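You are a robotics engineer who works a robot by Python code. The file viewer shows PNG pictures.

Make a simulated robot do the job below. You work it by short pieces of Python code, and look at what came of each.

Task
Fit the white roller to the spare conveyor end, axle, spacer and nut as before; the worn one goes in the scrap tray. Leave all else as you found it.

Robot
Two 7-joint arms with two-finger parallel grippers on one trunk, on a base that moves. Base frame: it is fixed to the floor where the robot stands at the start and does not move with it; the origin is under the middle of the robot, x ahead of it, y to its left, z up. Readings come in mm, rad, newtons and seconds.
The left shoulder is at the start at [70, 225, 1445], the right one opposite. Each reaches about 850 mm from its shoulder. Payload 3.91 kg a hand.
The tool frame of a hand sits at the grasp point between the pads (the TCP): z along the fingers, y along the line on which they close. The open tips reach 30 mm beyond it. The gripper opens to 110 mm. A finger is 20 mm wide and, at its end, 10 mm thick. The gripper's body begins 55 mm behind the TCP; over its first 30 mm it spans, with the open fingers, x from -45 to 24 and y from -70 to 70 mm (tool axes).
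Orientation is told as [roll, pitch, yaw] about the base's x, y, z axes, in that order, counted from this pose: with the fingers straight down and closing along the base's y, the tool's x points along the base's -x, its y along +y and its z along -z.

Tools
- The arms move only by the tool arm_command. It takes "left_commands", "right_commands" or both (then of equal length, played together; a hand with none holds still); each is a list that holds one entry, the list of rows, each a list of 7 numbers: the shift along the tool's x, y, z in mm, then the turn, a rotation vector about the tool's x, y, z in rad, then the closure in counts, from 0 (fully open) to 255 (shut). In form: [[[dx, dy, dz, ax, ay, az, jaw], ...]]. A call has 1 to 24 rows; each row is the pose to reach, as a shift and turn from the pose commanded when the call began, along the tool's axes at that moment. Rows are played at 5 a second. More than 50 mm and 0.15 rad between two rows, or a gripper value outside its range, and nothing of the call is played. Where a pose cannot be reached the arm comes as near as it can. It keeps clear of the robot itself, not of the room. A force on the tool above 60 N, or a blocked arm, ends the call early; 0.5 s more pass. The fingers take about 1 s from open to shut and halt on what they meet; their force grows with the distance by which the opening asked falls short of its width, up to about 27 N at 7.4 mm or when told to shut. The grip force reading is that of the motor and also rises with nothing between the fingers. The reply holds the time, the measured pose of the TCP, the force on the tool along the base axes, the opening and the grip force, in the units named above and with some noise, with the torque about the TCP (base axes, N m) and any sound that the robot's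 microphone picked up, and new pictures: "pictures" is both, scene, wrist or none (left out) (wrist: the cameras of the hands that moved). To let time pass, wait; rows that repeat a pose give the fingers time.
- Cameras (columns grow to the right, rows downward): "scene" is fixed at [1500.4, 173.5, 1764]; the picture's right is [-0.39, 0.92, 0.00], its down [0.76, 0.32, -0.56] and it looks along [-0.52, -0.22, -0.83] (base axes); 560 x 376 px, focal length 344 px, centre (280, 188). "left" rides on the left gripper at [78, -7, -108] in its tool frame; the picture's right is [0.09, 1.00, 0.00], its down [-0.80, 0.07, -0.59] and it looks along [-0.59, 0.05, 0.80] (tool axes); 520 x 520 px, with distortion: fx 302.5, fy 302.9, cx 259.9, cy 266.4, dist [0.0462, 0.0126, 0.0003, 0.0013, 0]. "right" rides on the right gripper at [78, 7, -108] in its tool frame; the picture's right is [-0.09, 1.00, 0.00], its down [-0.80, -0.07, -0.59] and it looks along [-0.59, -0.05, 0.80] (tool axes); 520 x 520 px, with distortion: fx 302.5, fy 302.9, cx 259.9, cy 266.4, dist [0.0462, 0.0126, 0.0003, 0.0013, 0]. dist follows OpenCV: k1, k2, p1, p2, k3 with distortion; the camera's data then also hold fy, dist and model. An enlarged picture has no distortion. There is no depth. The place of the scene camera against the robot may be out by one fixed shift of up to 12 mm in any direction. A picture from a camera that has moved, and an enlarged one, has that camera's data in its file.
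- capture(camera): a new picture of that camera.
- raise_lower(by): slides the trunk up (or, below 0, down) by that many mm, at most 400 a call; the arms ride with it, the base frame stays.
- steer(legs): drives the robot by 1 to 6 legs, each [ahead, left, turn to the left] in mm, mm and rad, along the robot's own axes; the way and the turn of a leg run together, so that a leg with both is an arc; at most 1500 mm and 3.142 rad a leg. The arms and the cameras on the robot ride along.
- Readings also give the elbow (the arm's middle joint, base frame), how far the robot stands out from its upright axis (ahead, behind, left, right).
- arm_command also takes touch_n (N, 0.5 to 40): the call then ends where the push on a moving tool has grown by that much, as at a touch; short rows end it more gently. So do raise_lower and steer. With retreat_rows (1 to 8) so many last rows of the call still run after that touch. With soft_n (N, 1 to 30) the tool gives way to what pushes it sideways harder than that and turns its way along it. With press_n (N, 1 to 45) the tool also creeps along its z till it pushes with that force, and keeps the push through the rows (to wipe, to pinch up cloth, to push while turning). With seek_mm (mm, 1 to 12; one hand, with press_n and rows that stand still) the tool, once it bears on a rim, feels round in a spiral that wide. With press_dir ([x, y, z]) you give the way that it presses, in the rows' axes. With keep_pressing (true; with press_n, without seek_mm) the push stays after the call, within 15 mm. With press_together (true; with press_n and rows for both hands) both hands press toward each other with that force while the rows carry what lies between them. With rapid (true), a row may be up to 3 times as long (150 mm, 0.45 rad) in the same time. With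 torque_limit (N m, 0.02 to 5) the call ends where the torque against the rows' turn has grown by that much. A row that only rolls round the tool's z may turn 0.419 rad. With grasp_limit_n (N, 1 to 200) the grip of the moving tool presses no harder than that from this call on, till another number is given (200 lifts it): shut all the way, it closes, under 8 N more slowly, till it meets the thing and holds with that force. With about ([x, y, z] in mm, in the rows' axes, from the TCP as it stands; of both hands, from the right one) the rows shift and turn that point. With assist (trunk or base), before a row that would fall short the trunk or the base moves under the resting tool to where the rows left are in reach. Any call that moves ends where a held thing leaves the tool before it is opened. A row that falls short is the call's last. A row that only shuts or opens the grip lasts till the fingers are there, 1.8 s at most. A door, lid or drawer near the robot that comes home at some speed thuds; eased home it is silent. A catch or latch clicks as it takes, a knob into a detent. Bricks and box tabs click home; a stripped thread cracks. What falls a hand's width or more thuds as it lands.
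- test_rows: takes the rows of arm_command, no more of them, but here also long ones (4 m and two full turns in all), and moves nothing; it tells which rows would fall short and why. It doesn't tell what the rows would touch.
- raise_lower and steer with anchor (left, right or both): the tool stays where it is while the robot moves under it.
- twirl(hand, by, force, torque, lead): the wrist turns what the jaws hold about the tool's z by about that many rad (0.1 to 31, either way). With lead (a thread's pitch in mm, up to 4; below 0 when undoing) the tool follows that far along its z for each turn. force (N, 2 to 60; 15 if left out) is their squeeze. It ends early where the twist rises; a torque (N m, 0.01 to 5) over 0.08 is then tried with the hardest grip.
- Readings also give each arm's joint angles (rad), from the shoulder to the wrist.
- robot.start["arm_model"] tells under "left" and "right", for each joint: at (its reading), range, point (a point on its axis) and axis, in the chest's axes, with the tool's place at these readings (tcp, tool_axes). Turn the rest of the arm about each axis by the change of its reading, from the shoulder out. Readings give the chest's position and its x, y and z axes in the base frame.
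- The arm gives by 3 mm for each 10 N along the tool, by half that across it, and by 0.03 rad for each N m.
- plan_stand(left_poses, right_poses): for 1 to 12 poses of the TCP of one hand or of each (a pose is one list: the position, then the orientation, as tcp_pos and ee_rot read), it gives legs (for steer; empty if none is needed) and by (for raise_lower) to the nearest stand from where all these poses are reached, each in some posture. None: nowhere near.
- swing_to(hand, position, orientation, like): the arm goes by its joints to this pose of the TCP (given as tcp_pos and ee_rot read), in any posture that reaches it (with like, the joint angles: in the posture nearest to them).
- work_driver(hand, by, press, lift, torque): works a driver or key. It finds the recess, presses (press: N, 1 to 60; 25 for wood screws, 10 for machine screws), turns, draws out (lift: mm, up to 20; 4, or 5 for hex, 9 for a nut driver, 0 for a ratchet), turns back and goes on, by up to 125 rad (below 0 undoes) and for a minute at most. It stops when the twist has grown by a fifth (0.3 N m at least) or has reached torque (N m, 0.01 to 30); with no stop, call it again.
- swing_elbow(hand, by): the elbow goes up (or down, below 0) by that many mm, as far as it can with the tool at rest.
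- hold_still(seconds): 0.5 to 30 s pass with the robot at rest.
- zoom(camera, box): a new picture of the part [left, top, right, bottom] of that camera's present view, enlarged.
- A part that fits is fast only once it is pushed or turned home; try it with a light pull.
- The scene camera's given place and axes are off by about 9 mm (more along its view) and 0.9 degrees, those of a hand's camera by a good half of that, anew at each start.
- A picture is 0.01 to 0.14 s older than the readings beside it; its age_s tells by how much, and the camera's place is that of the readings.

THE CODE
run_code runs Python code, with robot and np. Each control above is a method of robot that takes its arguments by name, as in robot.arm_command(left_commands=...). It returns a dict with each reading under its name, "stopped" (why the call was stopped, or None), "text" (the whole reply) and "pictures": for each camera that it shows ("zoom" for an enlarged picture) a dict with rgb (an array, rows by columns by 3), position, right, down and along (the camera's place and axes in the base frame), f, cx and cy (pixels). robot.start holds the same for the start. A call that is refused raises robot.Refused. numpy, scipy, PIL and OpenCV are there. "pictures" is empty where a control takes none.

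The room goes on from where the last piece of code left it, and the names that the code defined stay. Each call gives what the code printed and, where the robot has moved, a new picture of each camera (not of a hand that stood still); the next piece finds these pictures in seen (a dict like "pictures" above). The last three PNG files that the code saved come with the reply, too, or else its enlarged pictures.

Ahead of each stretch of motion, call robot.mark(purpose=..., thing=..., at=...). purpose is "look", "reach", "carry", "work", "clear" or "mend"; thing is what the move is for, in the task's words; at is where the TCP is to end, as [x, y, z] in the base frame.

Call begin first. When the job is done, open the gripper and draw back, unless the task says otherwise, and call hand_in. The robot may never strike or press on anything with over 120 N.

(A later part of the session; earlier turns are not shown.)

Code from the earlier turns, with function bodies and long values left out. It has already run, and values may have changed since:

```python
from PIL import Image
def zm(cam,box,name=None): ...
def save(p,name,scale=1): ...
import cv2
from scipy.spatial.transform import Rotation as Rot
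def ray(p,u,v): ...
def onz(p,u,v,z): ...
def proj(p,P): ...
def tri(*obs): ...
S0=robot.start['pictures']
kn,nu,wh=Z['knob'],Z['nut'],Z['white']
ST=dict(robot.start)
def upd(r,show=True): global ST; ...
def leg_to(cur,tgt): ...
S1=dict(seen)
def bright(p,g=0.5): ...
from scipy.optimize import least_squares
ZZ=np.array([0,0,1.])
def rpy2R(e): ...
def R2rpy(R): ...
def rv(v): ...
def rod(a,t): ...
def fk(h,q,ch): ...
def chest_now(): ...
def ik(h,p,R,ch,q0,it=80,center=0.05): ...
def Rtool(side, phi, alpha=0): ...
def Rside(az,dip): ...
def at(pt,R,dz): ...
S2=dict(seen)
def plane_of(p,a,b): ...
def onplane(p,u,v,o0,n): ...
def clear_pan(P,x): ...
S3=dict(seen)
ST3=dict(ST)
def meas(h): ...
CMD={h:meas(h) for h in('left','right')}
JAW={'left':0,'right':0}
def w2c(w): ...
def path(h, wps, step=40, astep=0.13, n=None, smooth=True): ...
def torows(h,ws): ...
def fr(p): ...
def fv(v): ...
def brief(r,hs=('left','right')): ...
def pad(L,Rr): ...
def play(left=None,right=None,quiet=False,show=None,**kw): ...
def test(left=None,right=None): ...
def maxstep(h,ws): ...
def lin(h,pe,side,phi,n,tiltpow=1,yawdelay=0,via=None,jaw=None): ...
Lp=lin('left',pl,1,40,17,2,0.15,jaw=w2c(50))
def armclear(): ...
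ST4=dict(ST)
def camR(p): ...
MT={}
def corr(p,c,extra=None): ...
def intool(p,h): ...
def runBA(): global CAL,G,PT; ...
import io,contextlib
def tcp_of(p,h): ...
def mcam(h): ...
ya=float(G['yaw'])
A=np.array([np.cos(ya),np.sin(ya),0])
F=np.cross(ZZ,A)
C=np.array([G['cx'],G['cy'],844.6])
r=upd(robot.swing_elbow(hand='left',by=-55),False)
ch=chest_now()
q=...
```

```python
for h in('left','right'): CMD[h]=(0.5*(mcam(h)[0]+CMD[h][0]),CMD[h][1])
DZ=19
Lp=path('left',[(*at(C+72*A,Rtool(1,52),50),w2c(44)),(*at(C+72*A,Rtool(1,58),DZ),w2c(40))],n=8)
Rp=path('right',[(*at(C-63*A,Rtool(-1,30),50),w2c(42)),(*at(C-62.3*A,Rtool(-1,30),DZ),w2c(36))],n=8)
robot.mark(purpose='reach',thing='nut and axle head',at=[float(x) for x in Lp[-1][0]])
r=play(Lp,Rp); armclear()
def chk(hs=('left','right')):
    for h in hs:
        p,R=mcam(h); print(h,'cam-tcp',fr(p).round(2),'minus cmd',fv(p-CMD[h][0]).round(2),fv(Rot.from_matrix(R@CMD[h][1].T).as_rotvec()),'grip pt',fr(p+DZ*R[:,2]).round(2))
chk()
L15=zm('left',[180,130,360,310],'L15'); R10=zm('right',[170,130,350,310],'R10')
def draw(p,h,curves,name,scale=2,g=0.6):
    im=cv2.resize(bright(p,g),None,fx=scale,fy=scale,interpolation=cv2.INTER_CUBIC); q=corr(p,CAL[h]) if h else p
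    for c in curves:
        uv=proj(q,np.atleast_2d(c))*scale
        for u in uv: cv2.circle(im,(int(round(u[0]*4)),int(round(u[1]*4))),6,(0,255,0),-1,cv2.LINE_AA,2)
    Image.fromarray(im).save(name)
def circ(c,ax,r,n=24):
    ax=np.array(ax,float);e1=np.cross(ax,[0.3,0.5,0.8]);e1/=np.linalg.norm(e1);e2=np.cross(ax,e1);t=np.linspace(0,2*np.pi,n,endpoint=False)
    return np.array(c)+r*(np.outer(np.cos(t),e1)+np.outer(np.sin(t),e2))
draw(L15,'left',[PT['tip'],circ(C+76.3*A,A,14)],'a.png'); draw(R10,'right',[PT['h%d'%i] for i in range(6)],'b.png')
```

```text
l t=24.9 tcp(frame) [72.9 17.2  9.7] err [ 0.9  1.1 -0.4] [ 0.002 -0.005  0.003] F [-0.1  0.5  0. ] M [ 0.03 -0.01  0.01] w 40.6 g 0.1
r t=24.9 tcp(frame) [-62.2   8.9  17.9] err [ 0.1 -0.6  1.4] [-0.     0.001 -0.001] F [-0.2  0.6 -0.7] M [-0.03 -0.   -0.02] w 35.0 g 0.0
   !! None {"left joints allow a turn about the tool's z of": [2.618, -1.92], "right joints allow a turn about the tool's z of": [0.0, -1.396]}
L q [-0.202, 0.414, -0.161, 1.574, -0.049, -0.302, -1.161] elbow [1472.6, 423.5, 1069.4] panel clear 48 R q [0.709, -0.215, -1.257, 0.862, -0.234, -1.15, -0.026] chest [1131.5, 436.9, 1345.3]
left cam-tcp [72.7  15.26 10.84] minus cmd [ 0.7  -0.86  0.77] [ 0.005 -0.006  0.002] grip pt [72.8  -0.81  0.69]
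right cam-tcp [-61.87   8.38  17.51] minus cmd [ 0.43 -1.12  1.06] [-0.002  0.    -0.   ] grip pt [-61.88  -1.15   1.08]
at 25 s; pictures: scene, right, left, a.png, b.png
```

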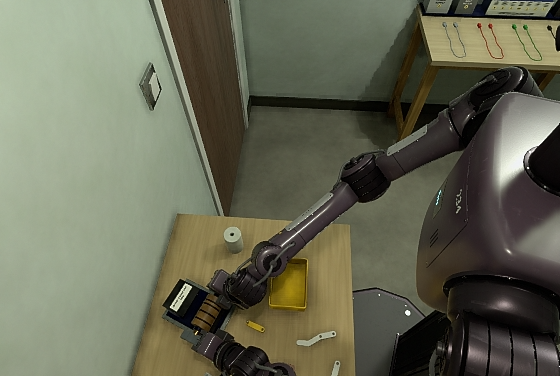

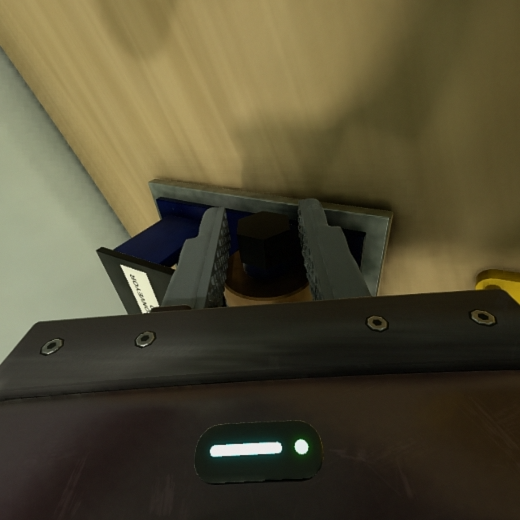

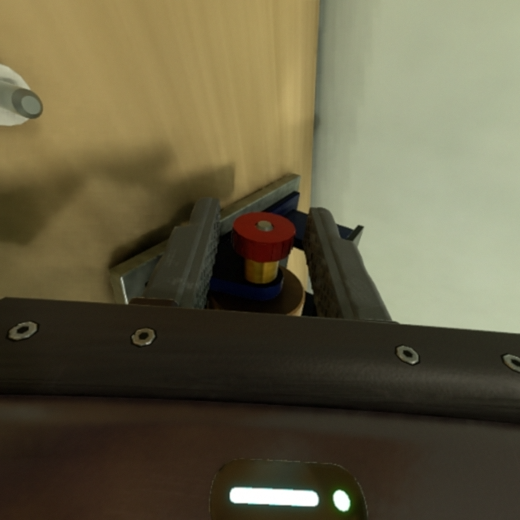

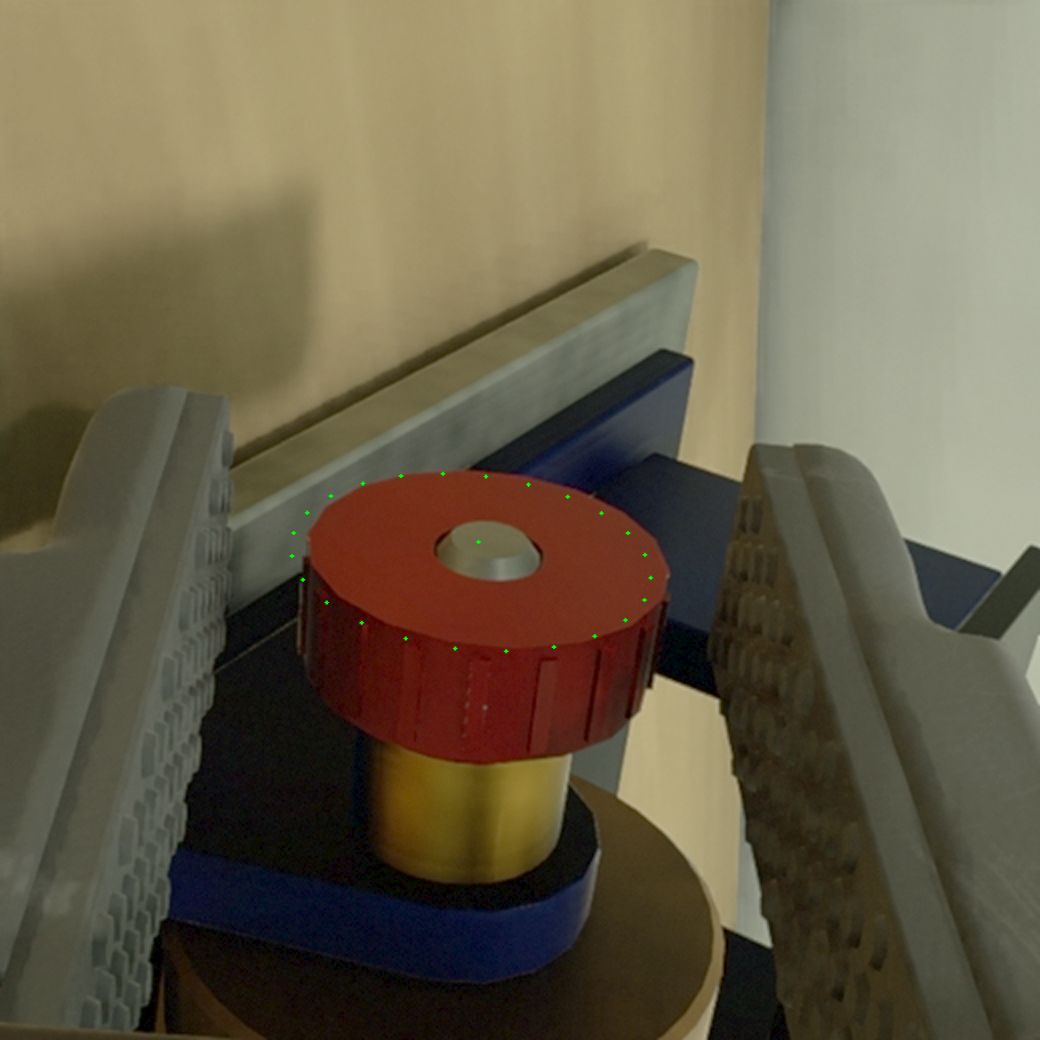

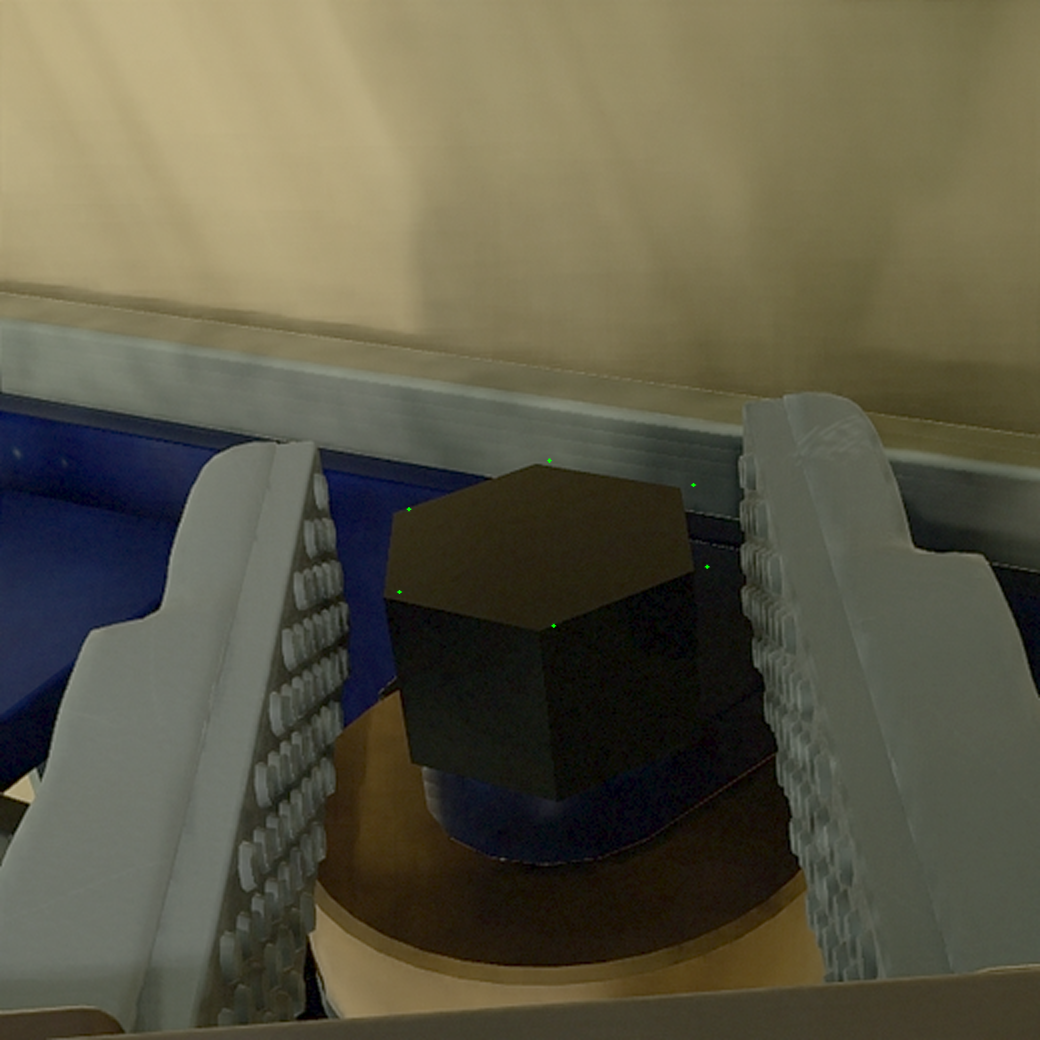

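```python
def tcam(p,h): return corr(intool(p,h),CAL[h])
def hexfit(p,uv,sc=2):
    q=tcam(p,'right')
    def f(x):
        Rr=rv([x[3],x[4],x[5]]);out=[]
        for (i,dx),u in uv.items():
            ang=np.radians(30+60*i); P=x[:3]+Rr@np.array([-dx,13.9*np.cos(ang),-13.9*np.sin(ang)]); out+=list(proj(q,P)*sc-np.array(u))
        return np.r_[out,x[4:]/0.01]
    s=least_squares(f,[4,0,19,0,0,0]); return s.x,np.abs(s.fun).max()
print('hex in tool',hexfit(R10,{(0,0):(694,571),(1,0):(540,630),(2,0):(385,597),(3,0):(394,514),(4,0):(536,464),(5,0):(681,488),(1,16):(557,801),(2,16):(412,763)}))
print('tip in tool',onplane(tcam(L15,'left'),491/2,537/2,[0,0,19],ZZ))
def stay(h,j=None,n=1): return [(CMD[h][0],CMD[h][1],JAW[h] if j is None else j)]*n
robot.mark(purpose='work',thing='nut',at=[float(x) for x in CMD['left'][0]])
r=play(stay('left',255,1),stay('right',255,1)); chk()
```

```text
hex in tool (array([ 5.258,  0.251, 17.487, -0.001, -0.002, -0.   ]), np.float64(0.7471709199854786))
tip in tool [ 5.046  0.334 19.   ]
l t=25.6 tcp(frame) [72.6 16.7 10.9] err [0.6 0.6 0.8] [-0.004  0.005  0.002] F [-0.3 -0.7  1.4] M [-0.02  0.04  0.02] w 26.1 g 27.2
r t=25.6 tcp(frame) [-62.6   9.3  18.1] err [-0.3 -0.2  1.6] [-0.     0.001 -0.001] F [ 0.5 -0.3  1.2] M [ 0.   -0.03  0.  ] w 23.2 g 27.1
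   !! None {'left_mean force': [-0.13, -0.05, 0.47], 'right_mean force': [0.18, -0.17, 0.03], "left joints allow a turn about the tool's z of": [2.618, -1.92], "right joints allow a turn about the tool's z of": [0.0, -1.396]}
left cam-tcp [72.72 17.51  9.02] minus cmd [ 0.72  1.39 -1.05] [-0.     0.004  0.002] grip pt [72.71  1.39 -1.05]
right cam-tcp [-62.24   8.72  17.64] minus cmd [ 0.06 -0.78  1.18] [-0.001  0.001 -0.   ] grip pt [-62.26  -0.81   1.19]
at 26 s; pictures: scene, right, left
```

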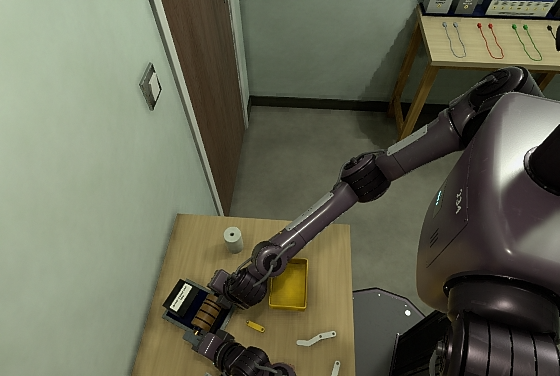

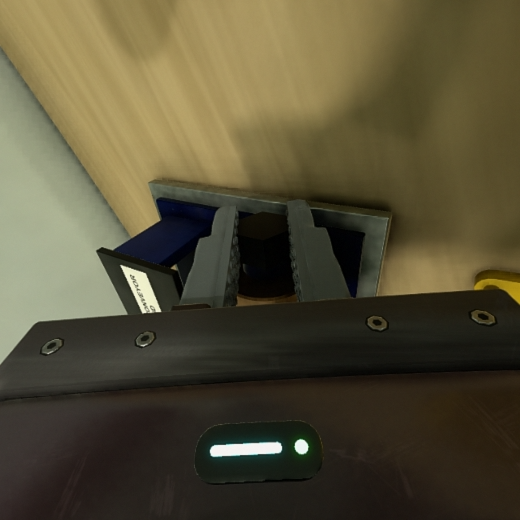

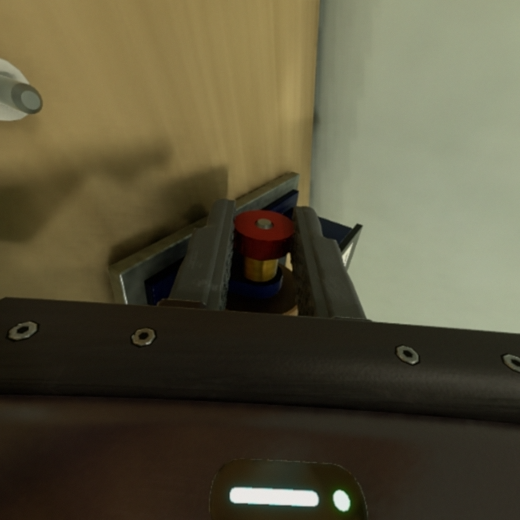

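```python
def brief(r,hs=('left','right')):
    for h in hs:
        p,R=meas(h); f=r.get(h+'_mean force',r[h+'_ft_force'])
        print(f"{h[0]} t={r['t']} tcp",fr(p).round(1),'err',fv(p-CMD[h][0]).round(1),fv(Rot.from_matrix(R@CMD[h][1].T).as_rotvec()).round(3),'Fm' if h+'_mean force' in r else 'F',fv(f).round(1),'M',fv(r[h+'_torque']).round(2),'w',r[h+'_grip_width'],'g',r[h+'_grasp_force'])
    ex={k:v for k,v in r.items() if k not in robot.start and 'joints allow' not in k and 'mean force' not in k}
    if r['stopped'] or ex: print('   !!',r['stopped'],ex)
CN=C.copy()  # axis point used by the left hand
def arc(f0,f1,a0,a1,j,step=8.2,dz=None):
    n=int(np.ceil(abs(f1-f0)/step)); 
    return [(*at(CN+(a0+(a1-a0)*t)*A,Rtool(1,f0+(f1-f0)*t),DZ if dz is None else dz),j) for t in np.linspace(0,1,n+1)[1:]]
L16=zm('left',[180,130,360,310],'L16')
robot.mark(purpose='work',thing='nut',at=[float(x) for x in at(CN+72*A,Rtool(1,-18),DZ)[0]])
r=play(arc(58,34,72,72.1,255,step=6),show=('left','right'),torque_limit=1.0)
L17=zm('left',[180,130,360,310],'L17')
save(np.hstack([bright(L16,0.6),bright(L17,0.6)]),'a.png',1.5)
```

```text
l t=26.9 tcp [72.2 11.3 15.8] err [0.1 0.7 0. ] [-0.001  0.004 -0.001] F [-1.5 -1.2  3. ] M [-0.07 -0.01  0.03] w 26.0 g 27.2
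r t=26.9 tcp [-62.6   9.3  18.2] err [-0.3 -0.2  1.7] [-0.     0.    -0.002] F [ 0.9 -1.   1. ] M [ 0.   -0.02 -0.08] w 23.2 g 26.9
at 27 s; pictures: scene, left, a.png
```

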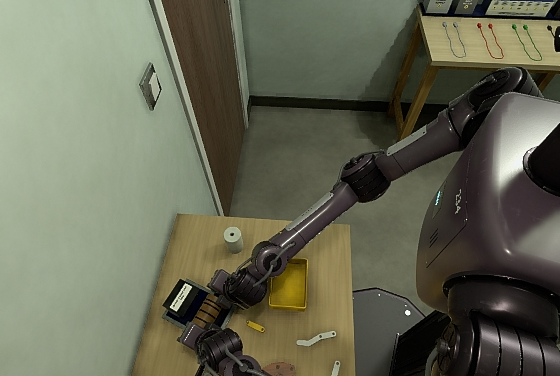

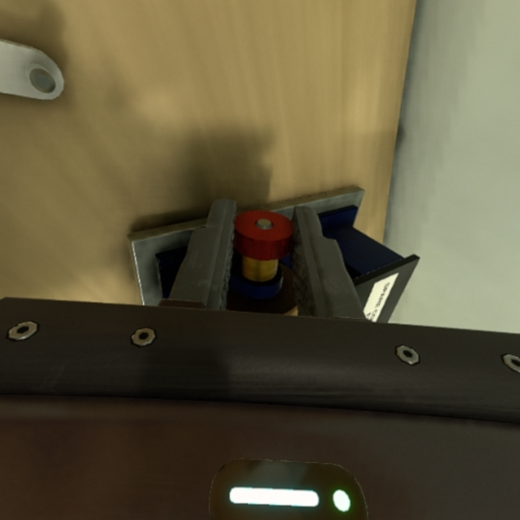

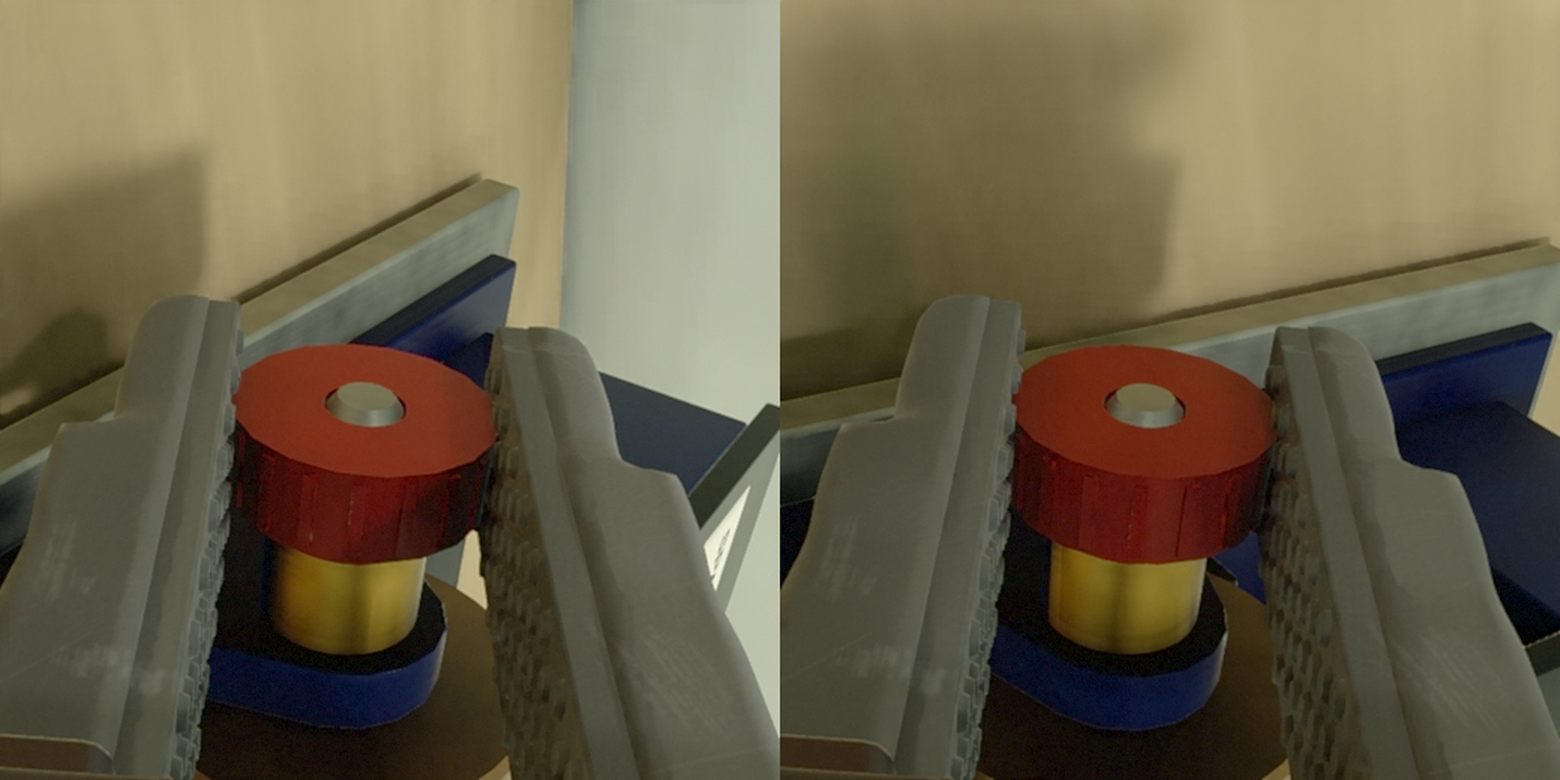

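```python
r=play(arc(34,-18,72.1,72.3,255),show=('left','right'),torque_limit=1.0); armclear()
L18=zm('left',[180,130,360,310],'L18')
save(bright(L18,0.6),'a.png',2)
s=zm('scene',[130,250,290,370]); save(bright(s,0.7),'b.png',2)
```

```text
l t=28.6 tcp [72.5 -4.3 18.7] err [0.2 1.6 0.6] [ 0.009  0.005 -0.005] F [0.1 3.2 0.5] M [ 0.05 -0.01 -0.12] w 25.3 g 27.0
r t=28.6 tcp [-62.7   9.1  18.2] err [-0.4 -0.4  1.7] [-0.     0.    -0.001] F [-1.   0.3 -0.2] M [-0.03 -0.08 -0.01] w 23.2 g 27.3
L q [0.766, 0.141, 0.14, 0.555, -0.89, -1.679, -0.956] elbow [1409.9, 159.5, 1145.9] panel clear 113 R q [0.707, -0.211, -1.253, 0.871, -0.237, -1.157, -0.024] chest [1131.4, 436.3, 1344.4]
at 29 s; pictures: scene, left, a.png, b.png
```

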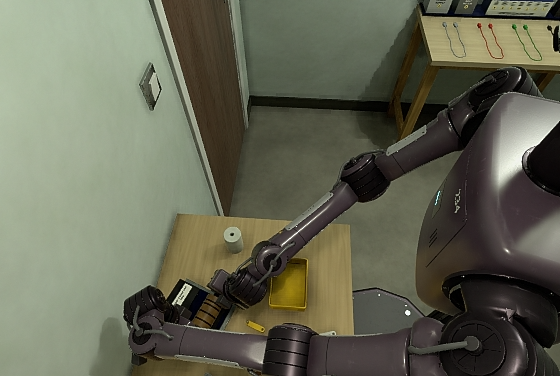

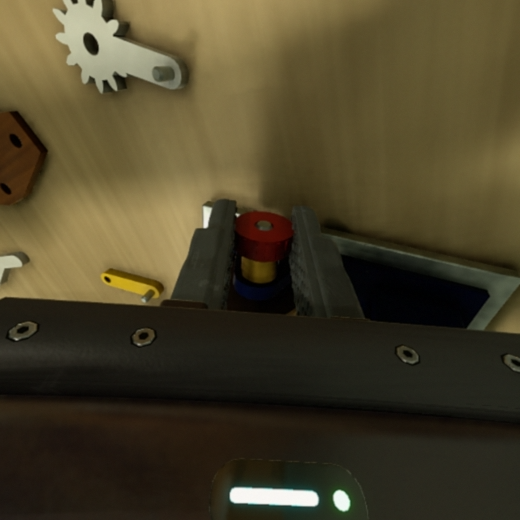

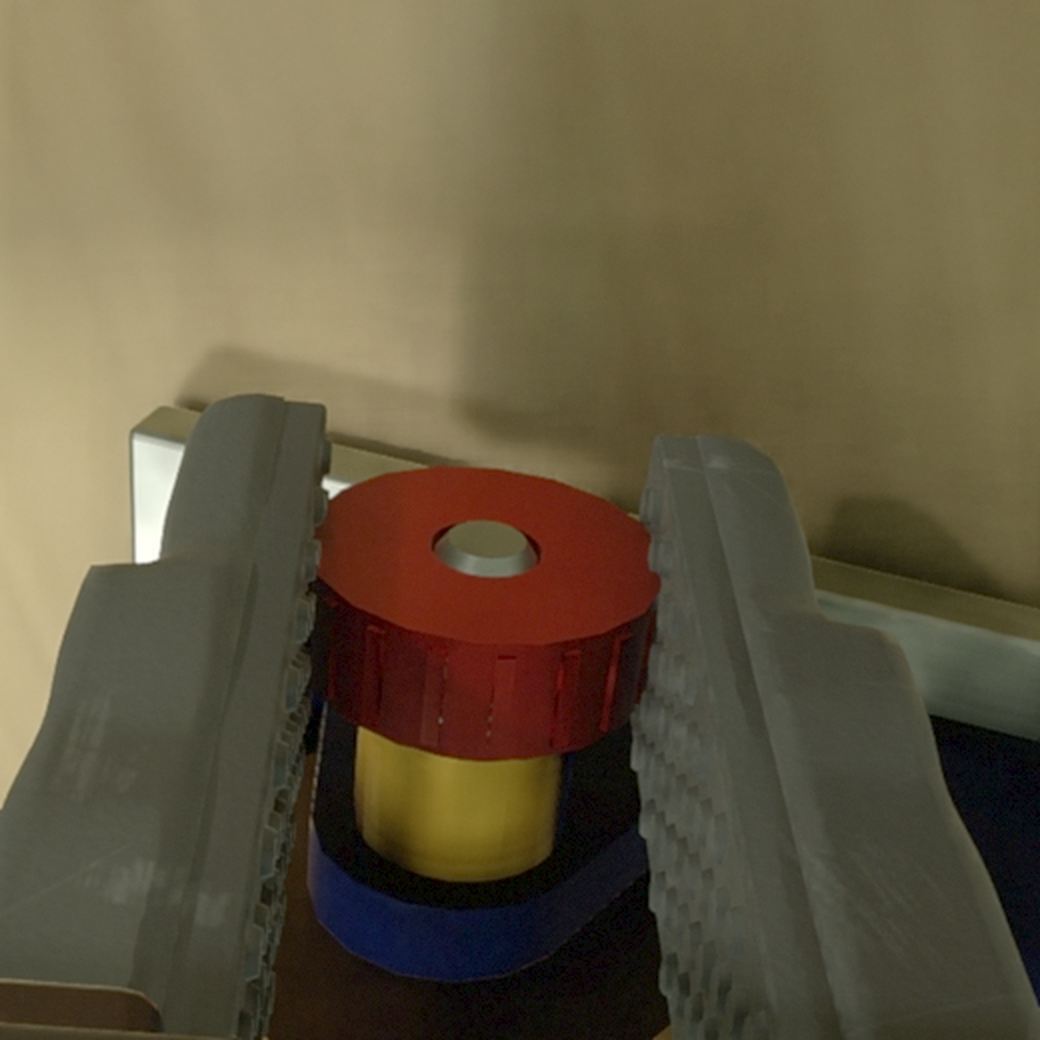

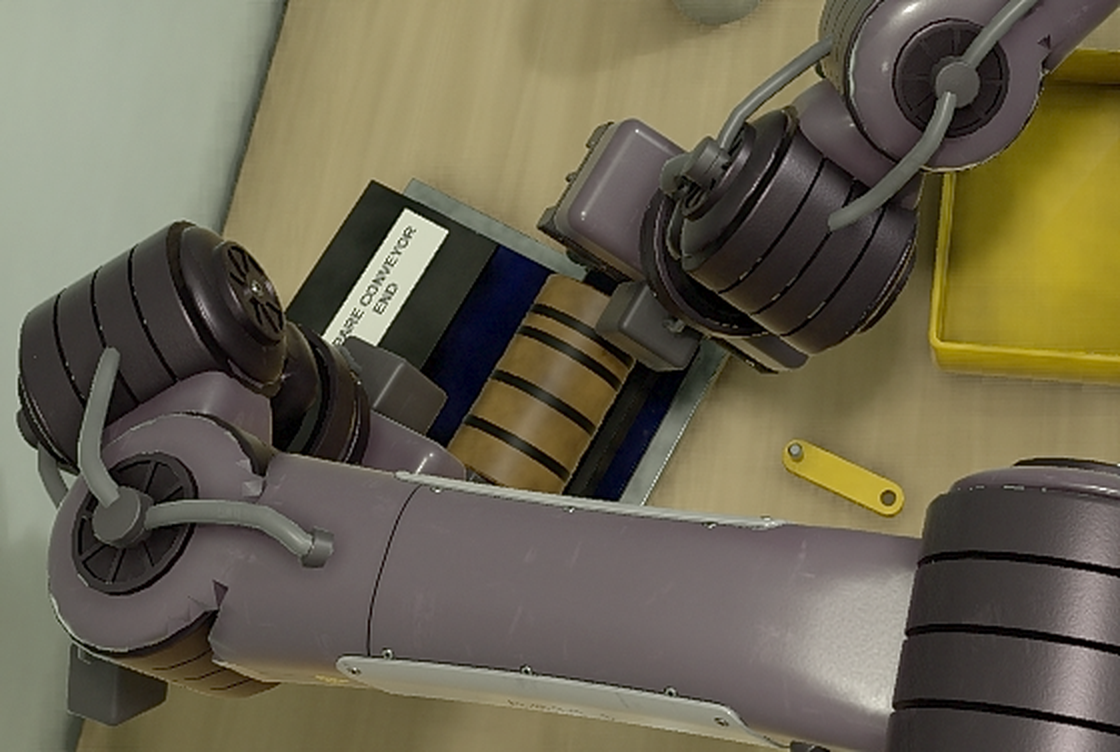

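```python
aN=72.3; nstroke=1; LOG=[]; F_HI,F_LO=61,-18
def redmask(p):
    a=p['rgb'].astype(float); return (a[...,0]>2.0*a[...,1]+6)&(a[...,0]>25)
def nut_in_tool(p):
    m=redmask(p).astype(np.uint8); m=cv2.morphologyEx(m,cv2.MORPH_OPEN,np.ones((3,3)))
    q=tcam(p,'left'); u0=int(proj(q,[4,0,DZ+14])[0])
    top=np.mean([np.nonzero(m[:,u])[0].min() for u in range(u0-8,u0+9)])
    return onplane(q,u0+.5,top,[0,0,DZ+14],ZZ)[0]
print([round(nut_in_tool(p),2) for p in (L15,L16,L17,L18)])
def undo(da):
    global aN,nstroke
    op=w2c(35)
    back=arc(F_LO,F_HI,aN,aN,op); rows=stay('left',op)+back+[(back[-1][0],back[-1][1],255)]+arc(F_HI,F_LO,aN,aN+da,255)
    r=play(rows,quiet=True); aN+=da; nstroke+=1
    p=zm('left',[195,175,335,315]); LOG.append(p)
    print(nstroke,'t',r['t'],'a',round(aN,2),'face in tool',round(nut_in_tool(p),2),'FL',fv(r['left_ft_force']).round(1),'ML',fv(r['left_torque']).round(2),'w',r['left_grip_width'],'FR',fv(r['right_ft_force']).round(1),'elb',r['left_elbow'],r['stopped'],{k:v for k,v in r.items() if k not in robot.start and 'joints allow' not in k})
    return r
for i in range(3):
    r=undo(0.45)
    if r['stopped']: break
save(np.hstack([bright(p,0.6) for p in LOG[-3:]]),'a.png',1)
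```

```text
[np.float64(3.73), np.float64(4.83), np.float64(4.48), np.float64(3.93)]
2 t 34.8 a 72.75 face in tool 3.85 FL [-1.1  3.1  2.7] ML [ 0.09  0.02 -0.07] w 25.3 FR [-0.8  0.6  0.1] elb [1418.7, 153.7, 1155.0] None {}
3 t 41.4 a 73.2 face in tool 4.21 FL [-1.4  3.4  1.6] ML [ 0.08  0.05 -0.03] w 25.9 FR [-0.1  1.  -0.3] elb [1418.4, 145.2, 1167.2] None {}
4 t 48.1 a 73.65 face in tool 4.42 FL [-2.5  3.5  2.7] ML [ 0.08  0.13 -0.02] w 27.1 FR [-0.4  0.1  1.8] elb [1422.6, 143.9, 1170.5] None {}
at 48 s; pictures: scene, a.png
```

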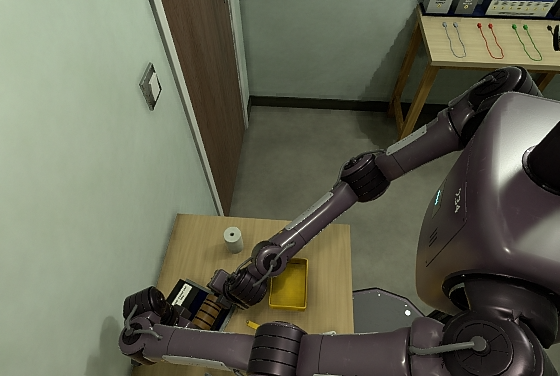

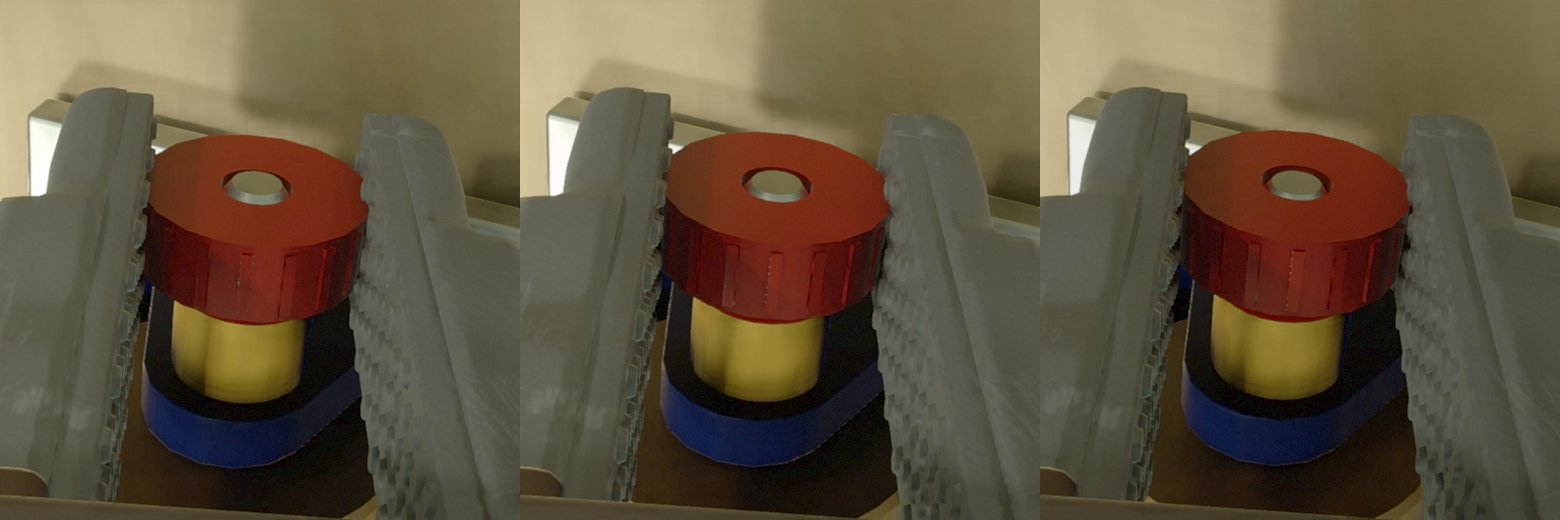

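```python
aN=74.0; op=w2c(33); RV=Rtool(1,0)
def rp(t,s,a): return (CN+a*A+(s+S0F)*F+(30-t)*ZZ,RV,JAW['left'])
S0F=0.3
robot.mark(purpose='work',thing='nut',at=[float(x) for x in rp(6,0,aN)[0]])
JAW['left']=op
r=play(stay('left',op)+path('left',[rp(6,0,aN)],n=3))
wo=r['left_grip_width']; sh=wo/2-13.0+0.9
p0_=zm('left',[195,175,335,315])
r=play([rp(6,sh,aN)]+[rp(t,sh,aN+0.5*(t-6)/33) for t in np.linspace(6,39,5)[1:]],show=('left','right')); aN+=0.5
r=play([rp(39,-sh,aN)]+[rp(t,-sh,aN+0.5*(39-t)/33) for t in np.linspace(39,6,5)[1:]],show=('left','right')); aN+=0.5
p1_=zm('left',[195,175,335,315])
save(np.hstack([bright(p,0.6) for p in (p0_,p1_)]),'a.png',1.5); armclear()
```

```text
l t=50.5 tcp [74.   1.3 25.7] err [-0.   1.   1.7] [ 0.     0.003 -0.001] F [-0.9  0.4 -0.1] M [-0.03 -0.   -0.01] w 32.7 g 0.0
l t=52.0 tcp [73.2  3.3 -8. ] err [-1.3 -1.2  1. ] [0.003 0.005 0.   ] F [-0.1 -2.6  1.4] M [0.01 0.03 0.02] w 32.9 g 0.9
r t=52.0 tcp [-60.8  10.1  17. ] err [1.5 0.6 0.5] [ 0.001 -0.001  0.001] F [-0.8  0.9  1.1] M [-0.01 -0.09  0.03] w 23.2 g 26.9
l t=53.9 tcp [73.9 -2.8 24.6] err [-1.1  1.2  0.6] [ 0.     0.    -0.002] F [ 0.5  0.5 -0.6] M [ 0.02 -0.03 -0.03] w 32.7 g 1.2
r t=53.9 tcp [-60.8  10.2  16.9] err [1.5 0.7 0.4] [-0.     0.001 -0.003] F [ 0.3  0.7 -0.7] M [-0.03  0.03 -0.03] w 23.2 g 27.0
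L q [0.52, 0.19, 0.124, 0.993, -1.203, -1.464, -0.656] elbow [1422.5, 216.7, 1099.2] panel clear 83 R q [0.707, -0.215, -1.257, 0.866, -0.236, -1.155, -0.024] chest [1131.3, 438.3, 1345.0]
at 54 s; pictures: scene, left, a.png
```

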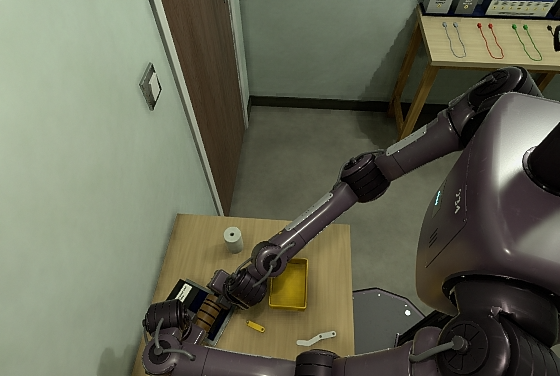

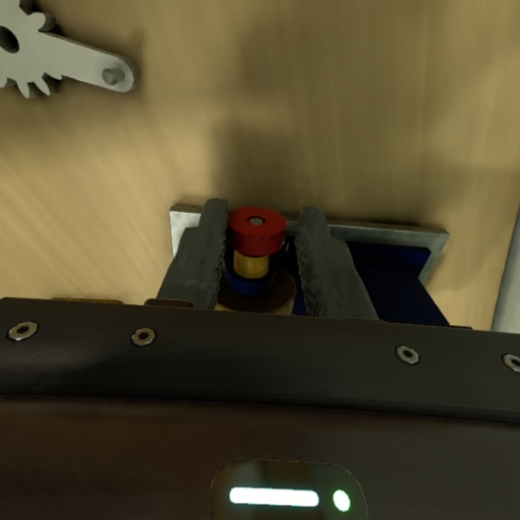

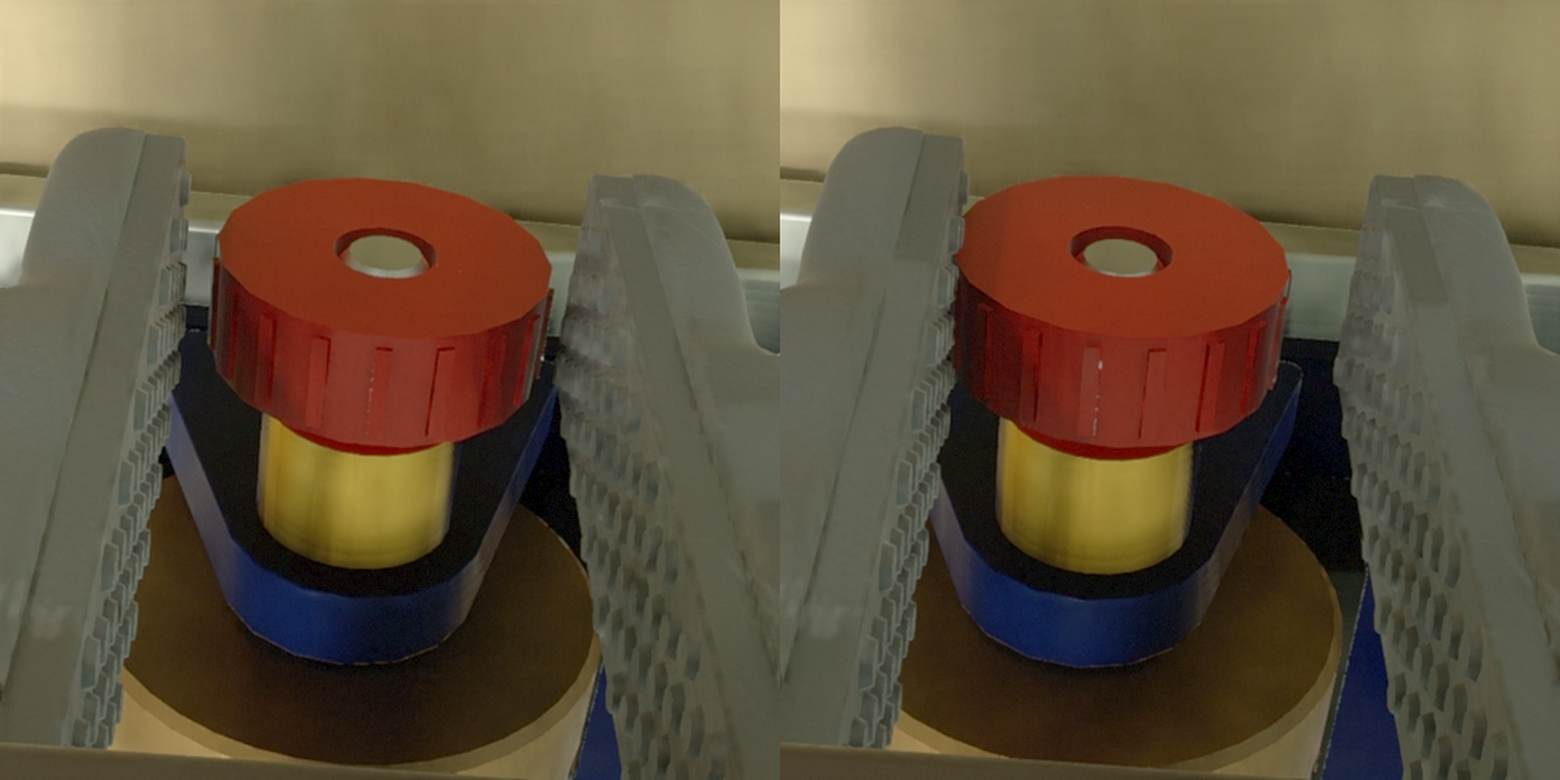

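```python
def nutpos(p,dz=24):
    # nut's outer face along the axle, measured against the cheek's outer face (A=50)
    a=p['rgb'].astype(float); m=cv2.morphologyEx(redmask(p).astype(np.uint8),cv2.MORPH_OPEN,np.ones((3,3)))
    q=tcam(p,'left'); ys,xs=np.nonzero(m); y0=onplane(q,(xs.min()+xs.max()+1)/2,np.mean(np.r_[ys[xs==xs.min()],ys[xs==xs.max()]]),[0,0,dz],ZZ)[1]
    u0=int(proj(q,[4,y0,dz+14])[0]); top=np.mean([np.nonzero(m[:,u])[0].min() for u in range(u0-8,u0+9)])
    xf=onplane(q,u0+.5,top,[0,0,dz+14],ZZ)[0]
    b=cv2.GaussianBlur(a,(0,0),1.0); bl=(b[...,2]-b[...,0])
    u1=int(proj(q,[50-aN,y0,dz-12])[0]); col=bl[:,u1-10:u1+11].mean(1); v0=int(top+150); k=v0+np.argmax(col[v0:]); v=k
    while col[v]>0.5*col[k]: v-=1
    xc=onplane(q,u1+.5,v+1,[0,0,dz-12],ZZ)[0]
    return round(float(xf),2),round(float(50+xf-xc),2),round(float(y0),2)
print([nutpos(p,19) for p in (L15,L18,LOG[-1])],nutpos(p0_),nutpos(p1_))
sp,sm=sh+0.4,sh+0.8
def roll(da,sgn=1):
    global aN
    s1,s2=(sp,-sm) if sgn>0 else (-sm,sp)
    rows=[rp(6,s1,aN)]+[rp(t,s1,aN+da/2*(t-6)/33) for t in np.linspace(6,39,5)[1:]]+[rp(39,s2,aN+da/2)]+[rp(t,s2,aN+da/2+da/2*(39-t)/33) for t in np.linspace(39,6,5)[1:]]
    r=play(rows,quiet=True); aN+=da
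    p=zm('left',[195,175,335,315]); LOG.append(p); np_=nutpos(p)
    print('t',r['t'],'a',round(aN,2),np_,'FL',fv(r['left_ft_force']).round(1),'w',r['left_grip_width'],'FR',fv(r['right_ft_force']).round(1),r['stopped'],{k:v for k,v in r.items() if k not in robot.start and 'joints allow' not in k})
    return r,np_
for i in range(2): roll(1.0)
save(np.hstack([bright(p,0.6) for p in LOG[-2:]]),'a.png',1.5)
```

```text
[(3.74, 76.49, 0.31), (3.93, 76.86, 0.56), (4.43, 77.58, 0.31)] (3.79, 77.29, 0.14) (3.71, 77.88, -3.23)
t 56.4 a 76.0 (2.67, 78.84, -2.71) FL [-0.1  4.5 -1.2] w 33.6 FR [ 0.6 -0.2 -0.5] None {}
t 58.7 a 77.0 (2.85, 78.9, -3.31) FL [-0.3  2.1 -0.5] w 33.1 FR [0.3 0.8 0.4] None {}
at 59 s; pictures: scene, a.png
```

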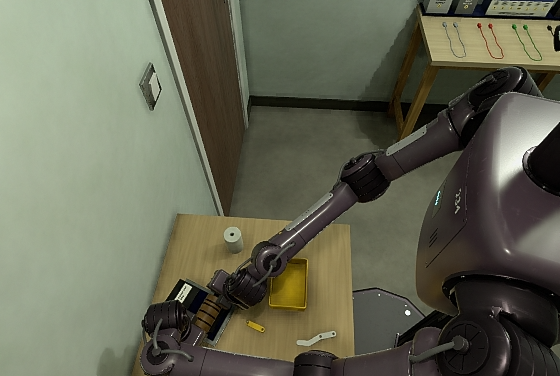

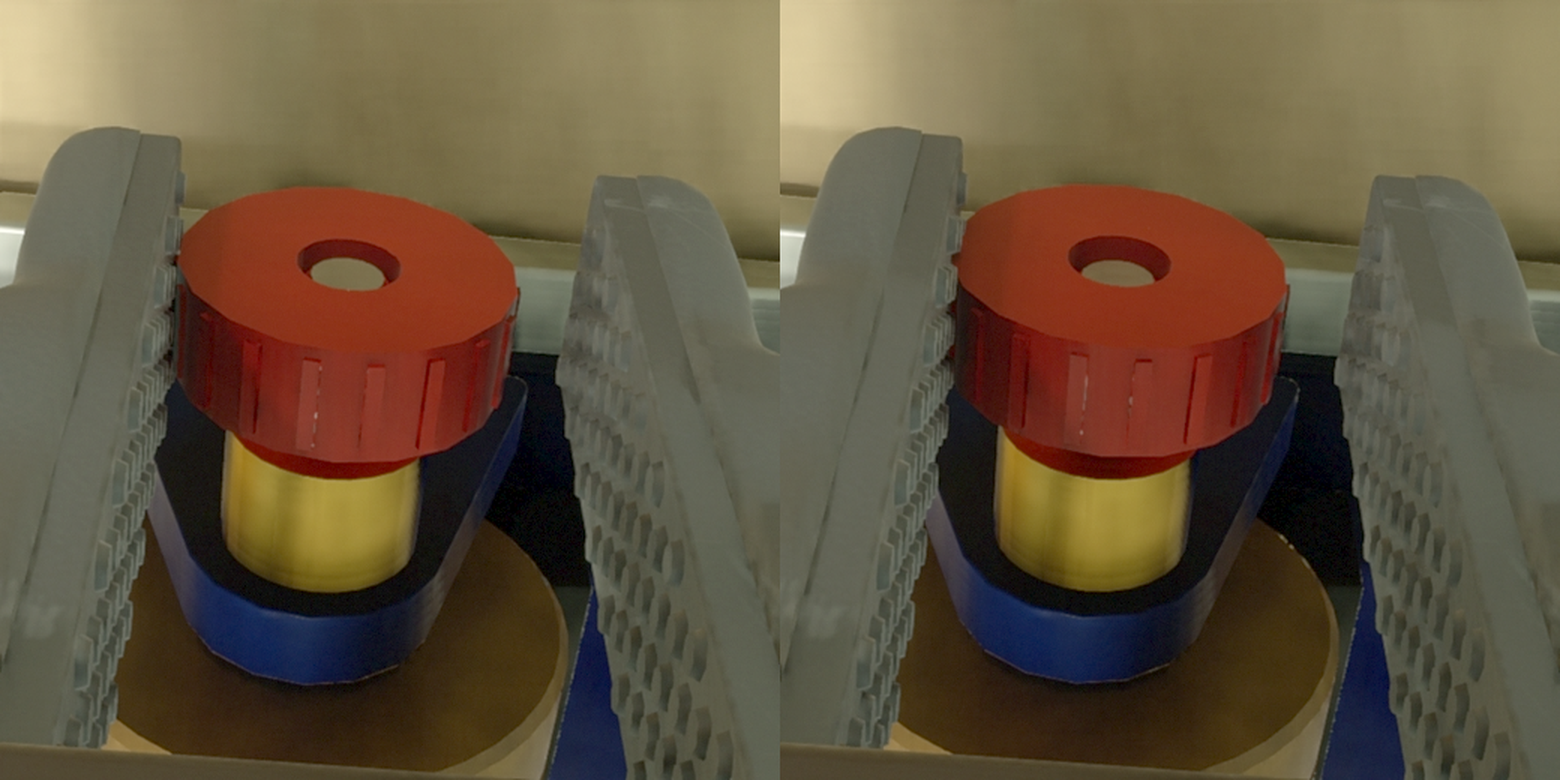

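```python
sp,sm=sh+1.3,sh+1.7; aN=76.0
for i in range(3): roll(0.97)
save(np.hstack([bright(p,0.6) for p in LOG[-3:]]),'a.png',1)
```

```text
t 61.0 a 76.97 (2.45, 80.06, -3.21) FL [ 0.1  2.9 -2. ] w 33.4 FR [ 0.4 -0.9 -0.5] None {}
t 63.3 a 77.94 (2.08, 80.56, -3.14) FL [ 1.3  2.7 -1.1] w 33.3 FR [-0.3  0.4  0.2] None {}
t 65.7 a 78.91 (1.74, 81.05, -2.62) FL [-0.1  4.1 -0.8] w 33.4 FR [-0.2  0.8 -0.1] None {}
at 66 s; pictures: scene, a.png
```

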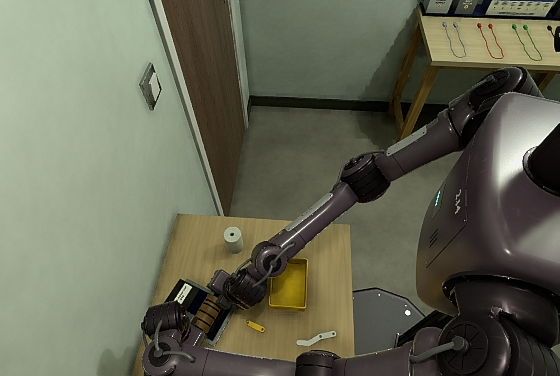

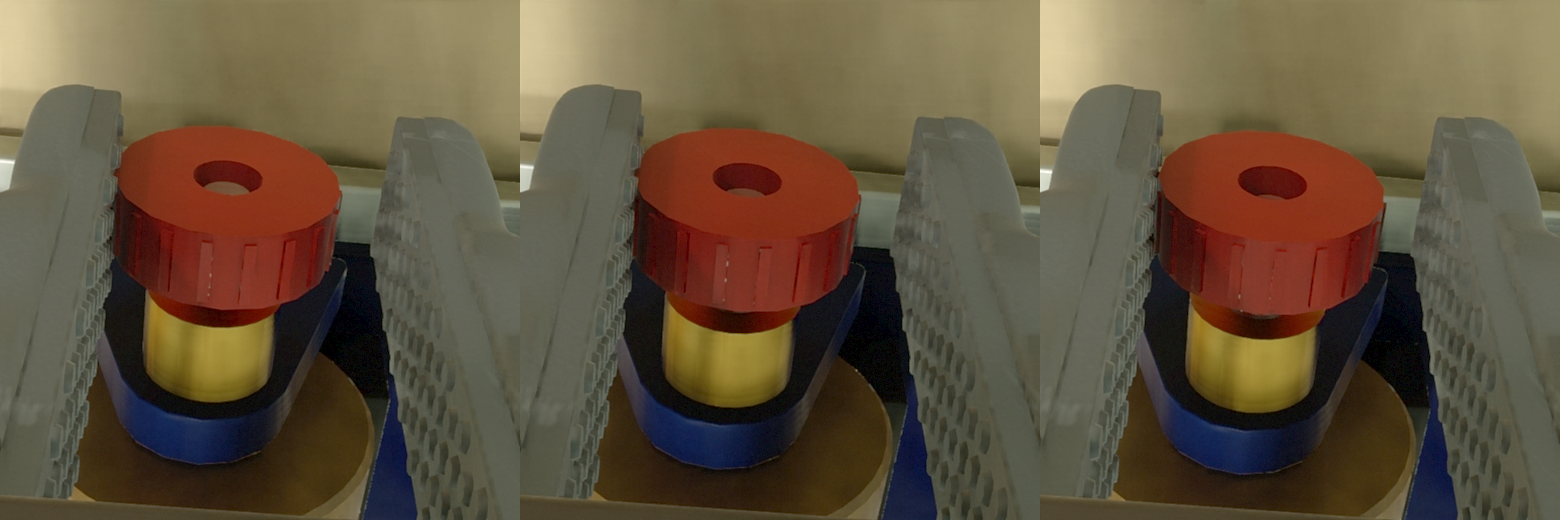

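```python
sp,sm=sh+1.8,sh+2.2; face=81.05; xf=1.74
for i in range(5):
    r,(xf,f2,y0)=roll(float(np.clip(0.8+0.4*(xf-3.5),0,1.5)))
    d=f2-face; face=f2
    if r['stopped'] or face>84.8 or d>1.6 or d<0.05: break
save(np.hstack([bright(p,0.6) for p in LOG[-3:]]),'a.png',1)
```

```text
t 68.1 a 79.01 (1.95, 81.49, -3.07) FL [-0.2  2.5  1.4] w 33.4 FR [0.4 0.  0. ] None {}
t 70.4 a 79.19 (2.71, 82.08, -3.24) FL [0.1 1.7 2. ] w 33.5 FR [-0.3 -0.8  0. ] None {}
t 72.7 a 79.67 (2.2, 81.93, -3.2) FL [-0.   2.7 -1.1] w 33.5 FR [-0.4 -0.1  0.3] None {}
at 73 s; pictures: scene, a.png
```

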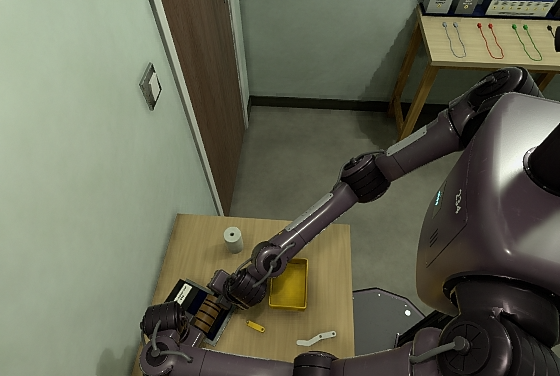

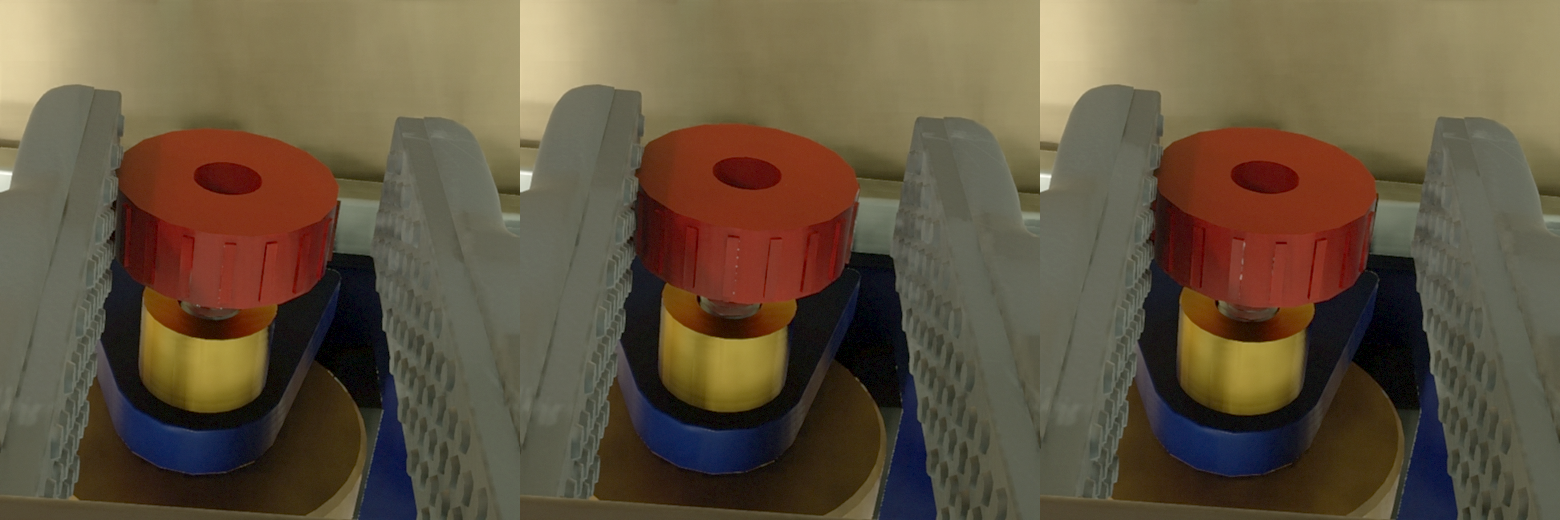

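```python
L19=zm('left',[205,195,310,300],'L19'); save(bright(L19,0.6),'a.png',2)
nu2=zm('scene',[190,280,240,314]); save(np.hstack([nu['rgb'],nu2['rgb']]),'b.png',1.5)
R11=zm('right',[130,130,410,330],'R11'); draw(R11,'right',[PT['h%d'%i] for i in range(6)]+[PT[k] for k in('gfh','gbh','bbh','bfh','lab3')],'c.png')
```

```text
at 73 s; pictures: a.png, b.png, c.png
```

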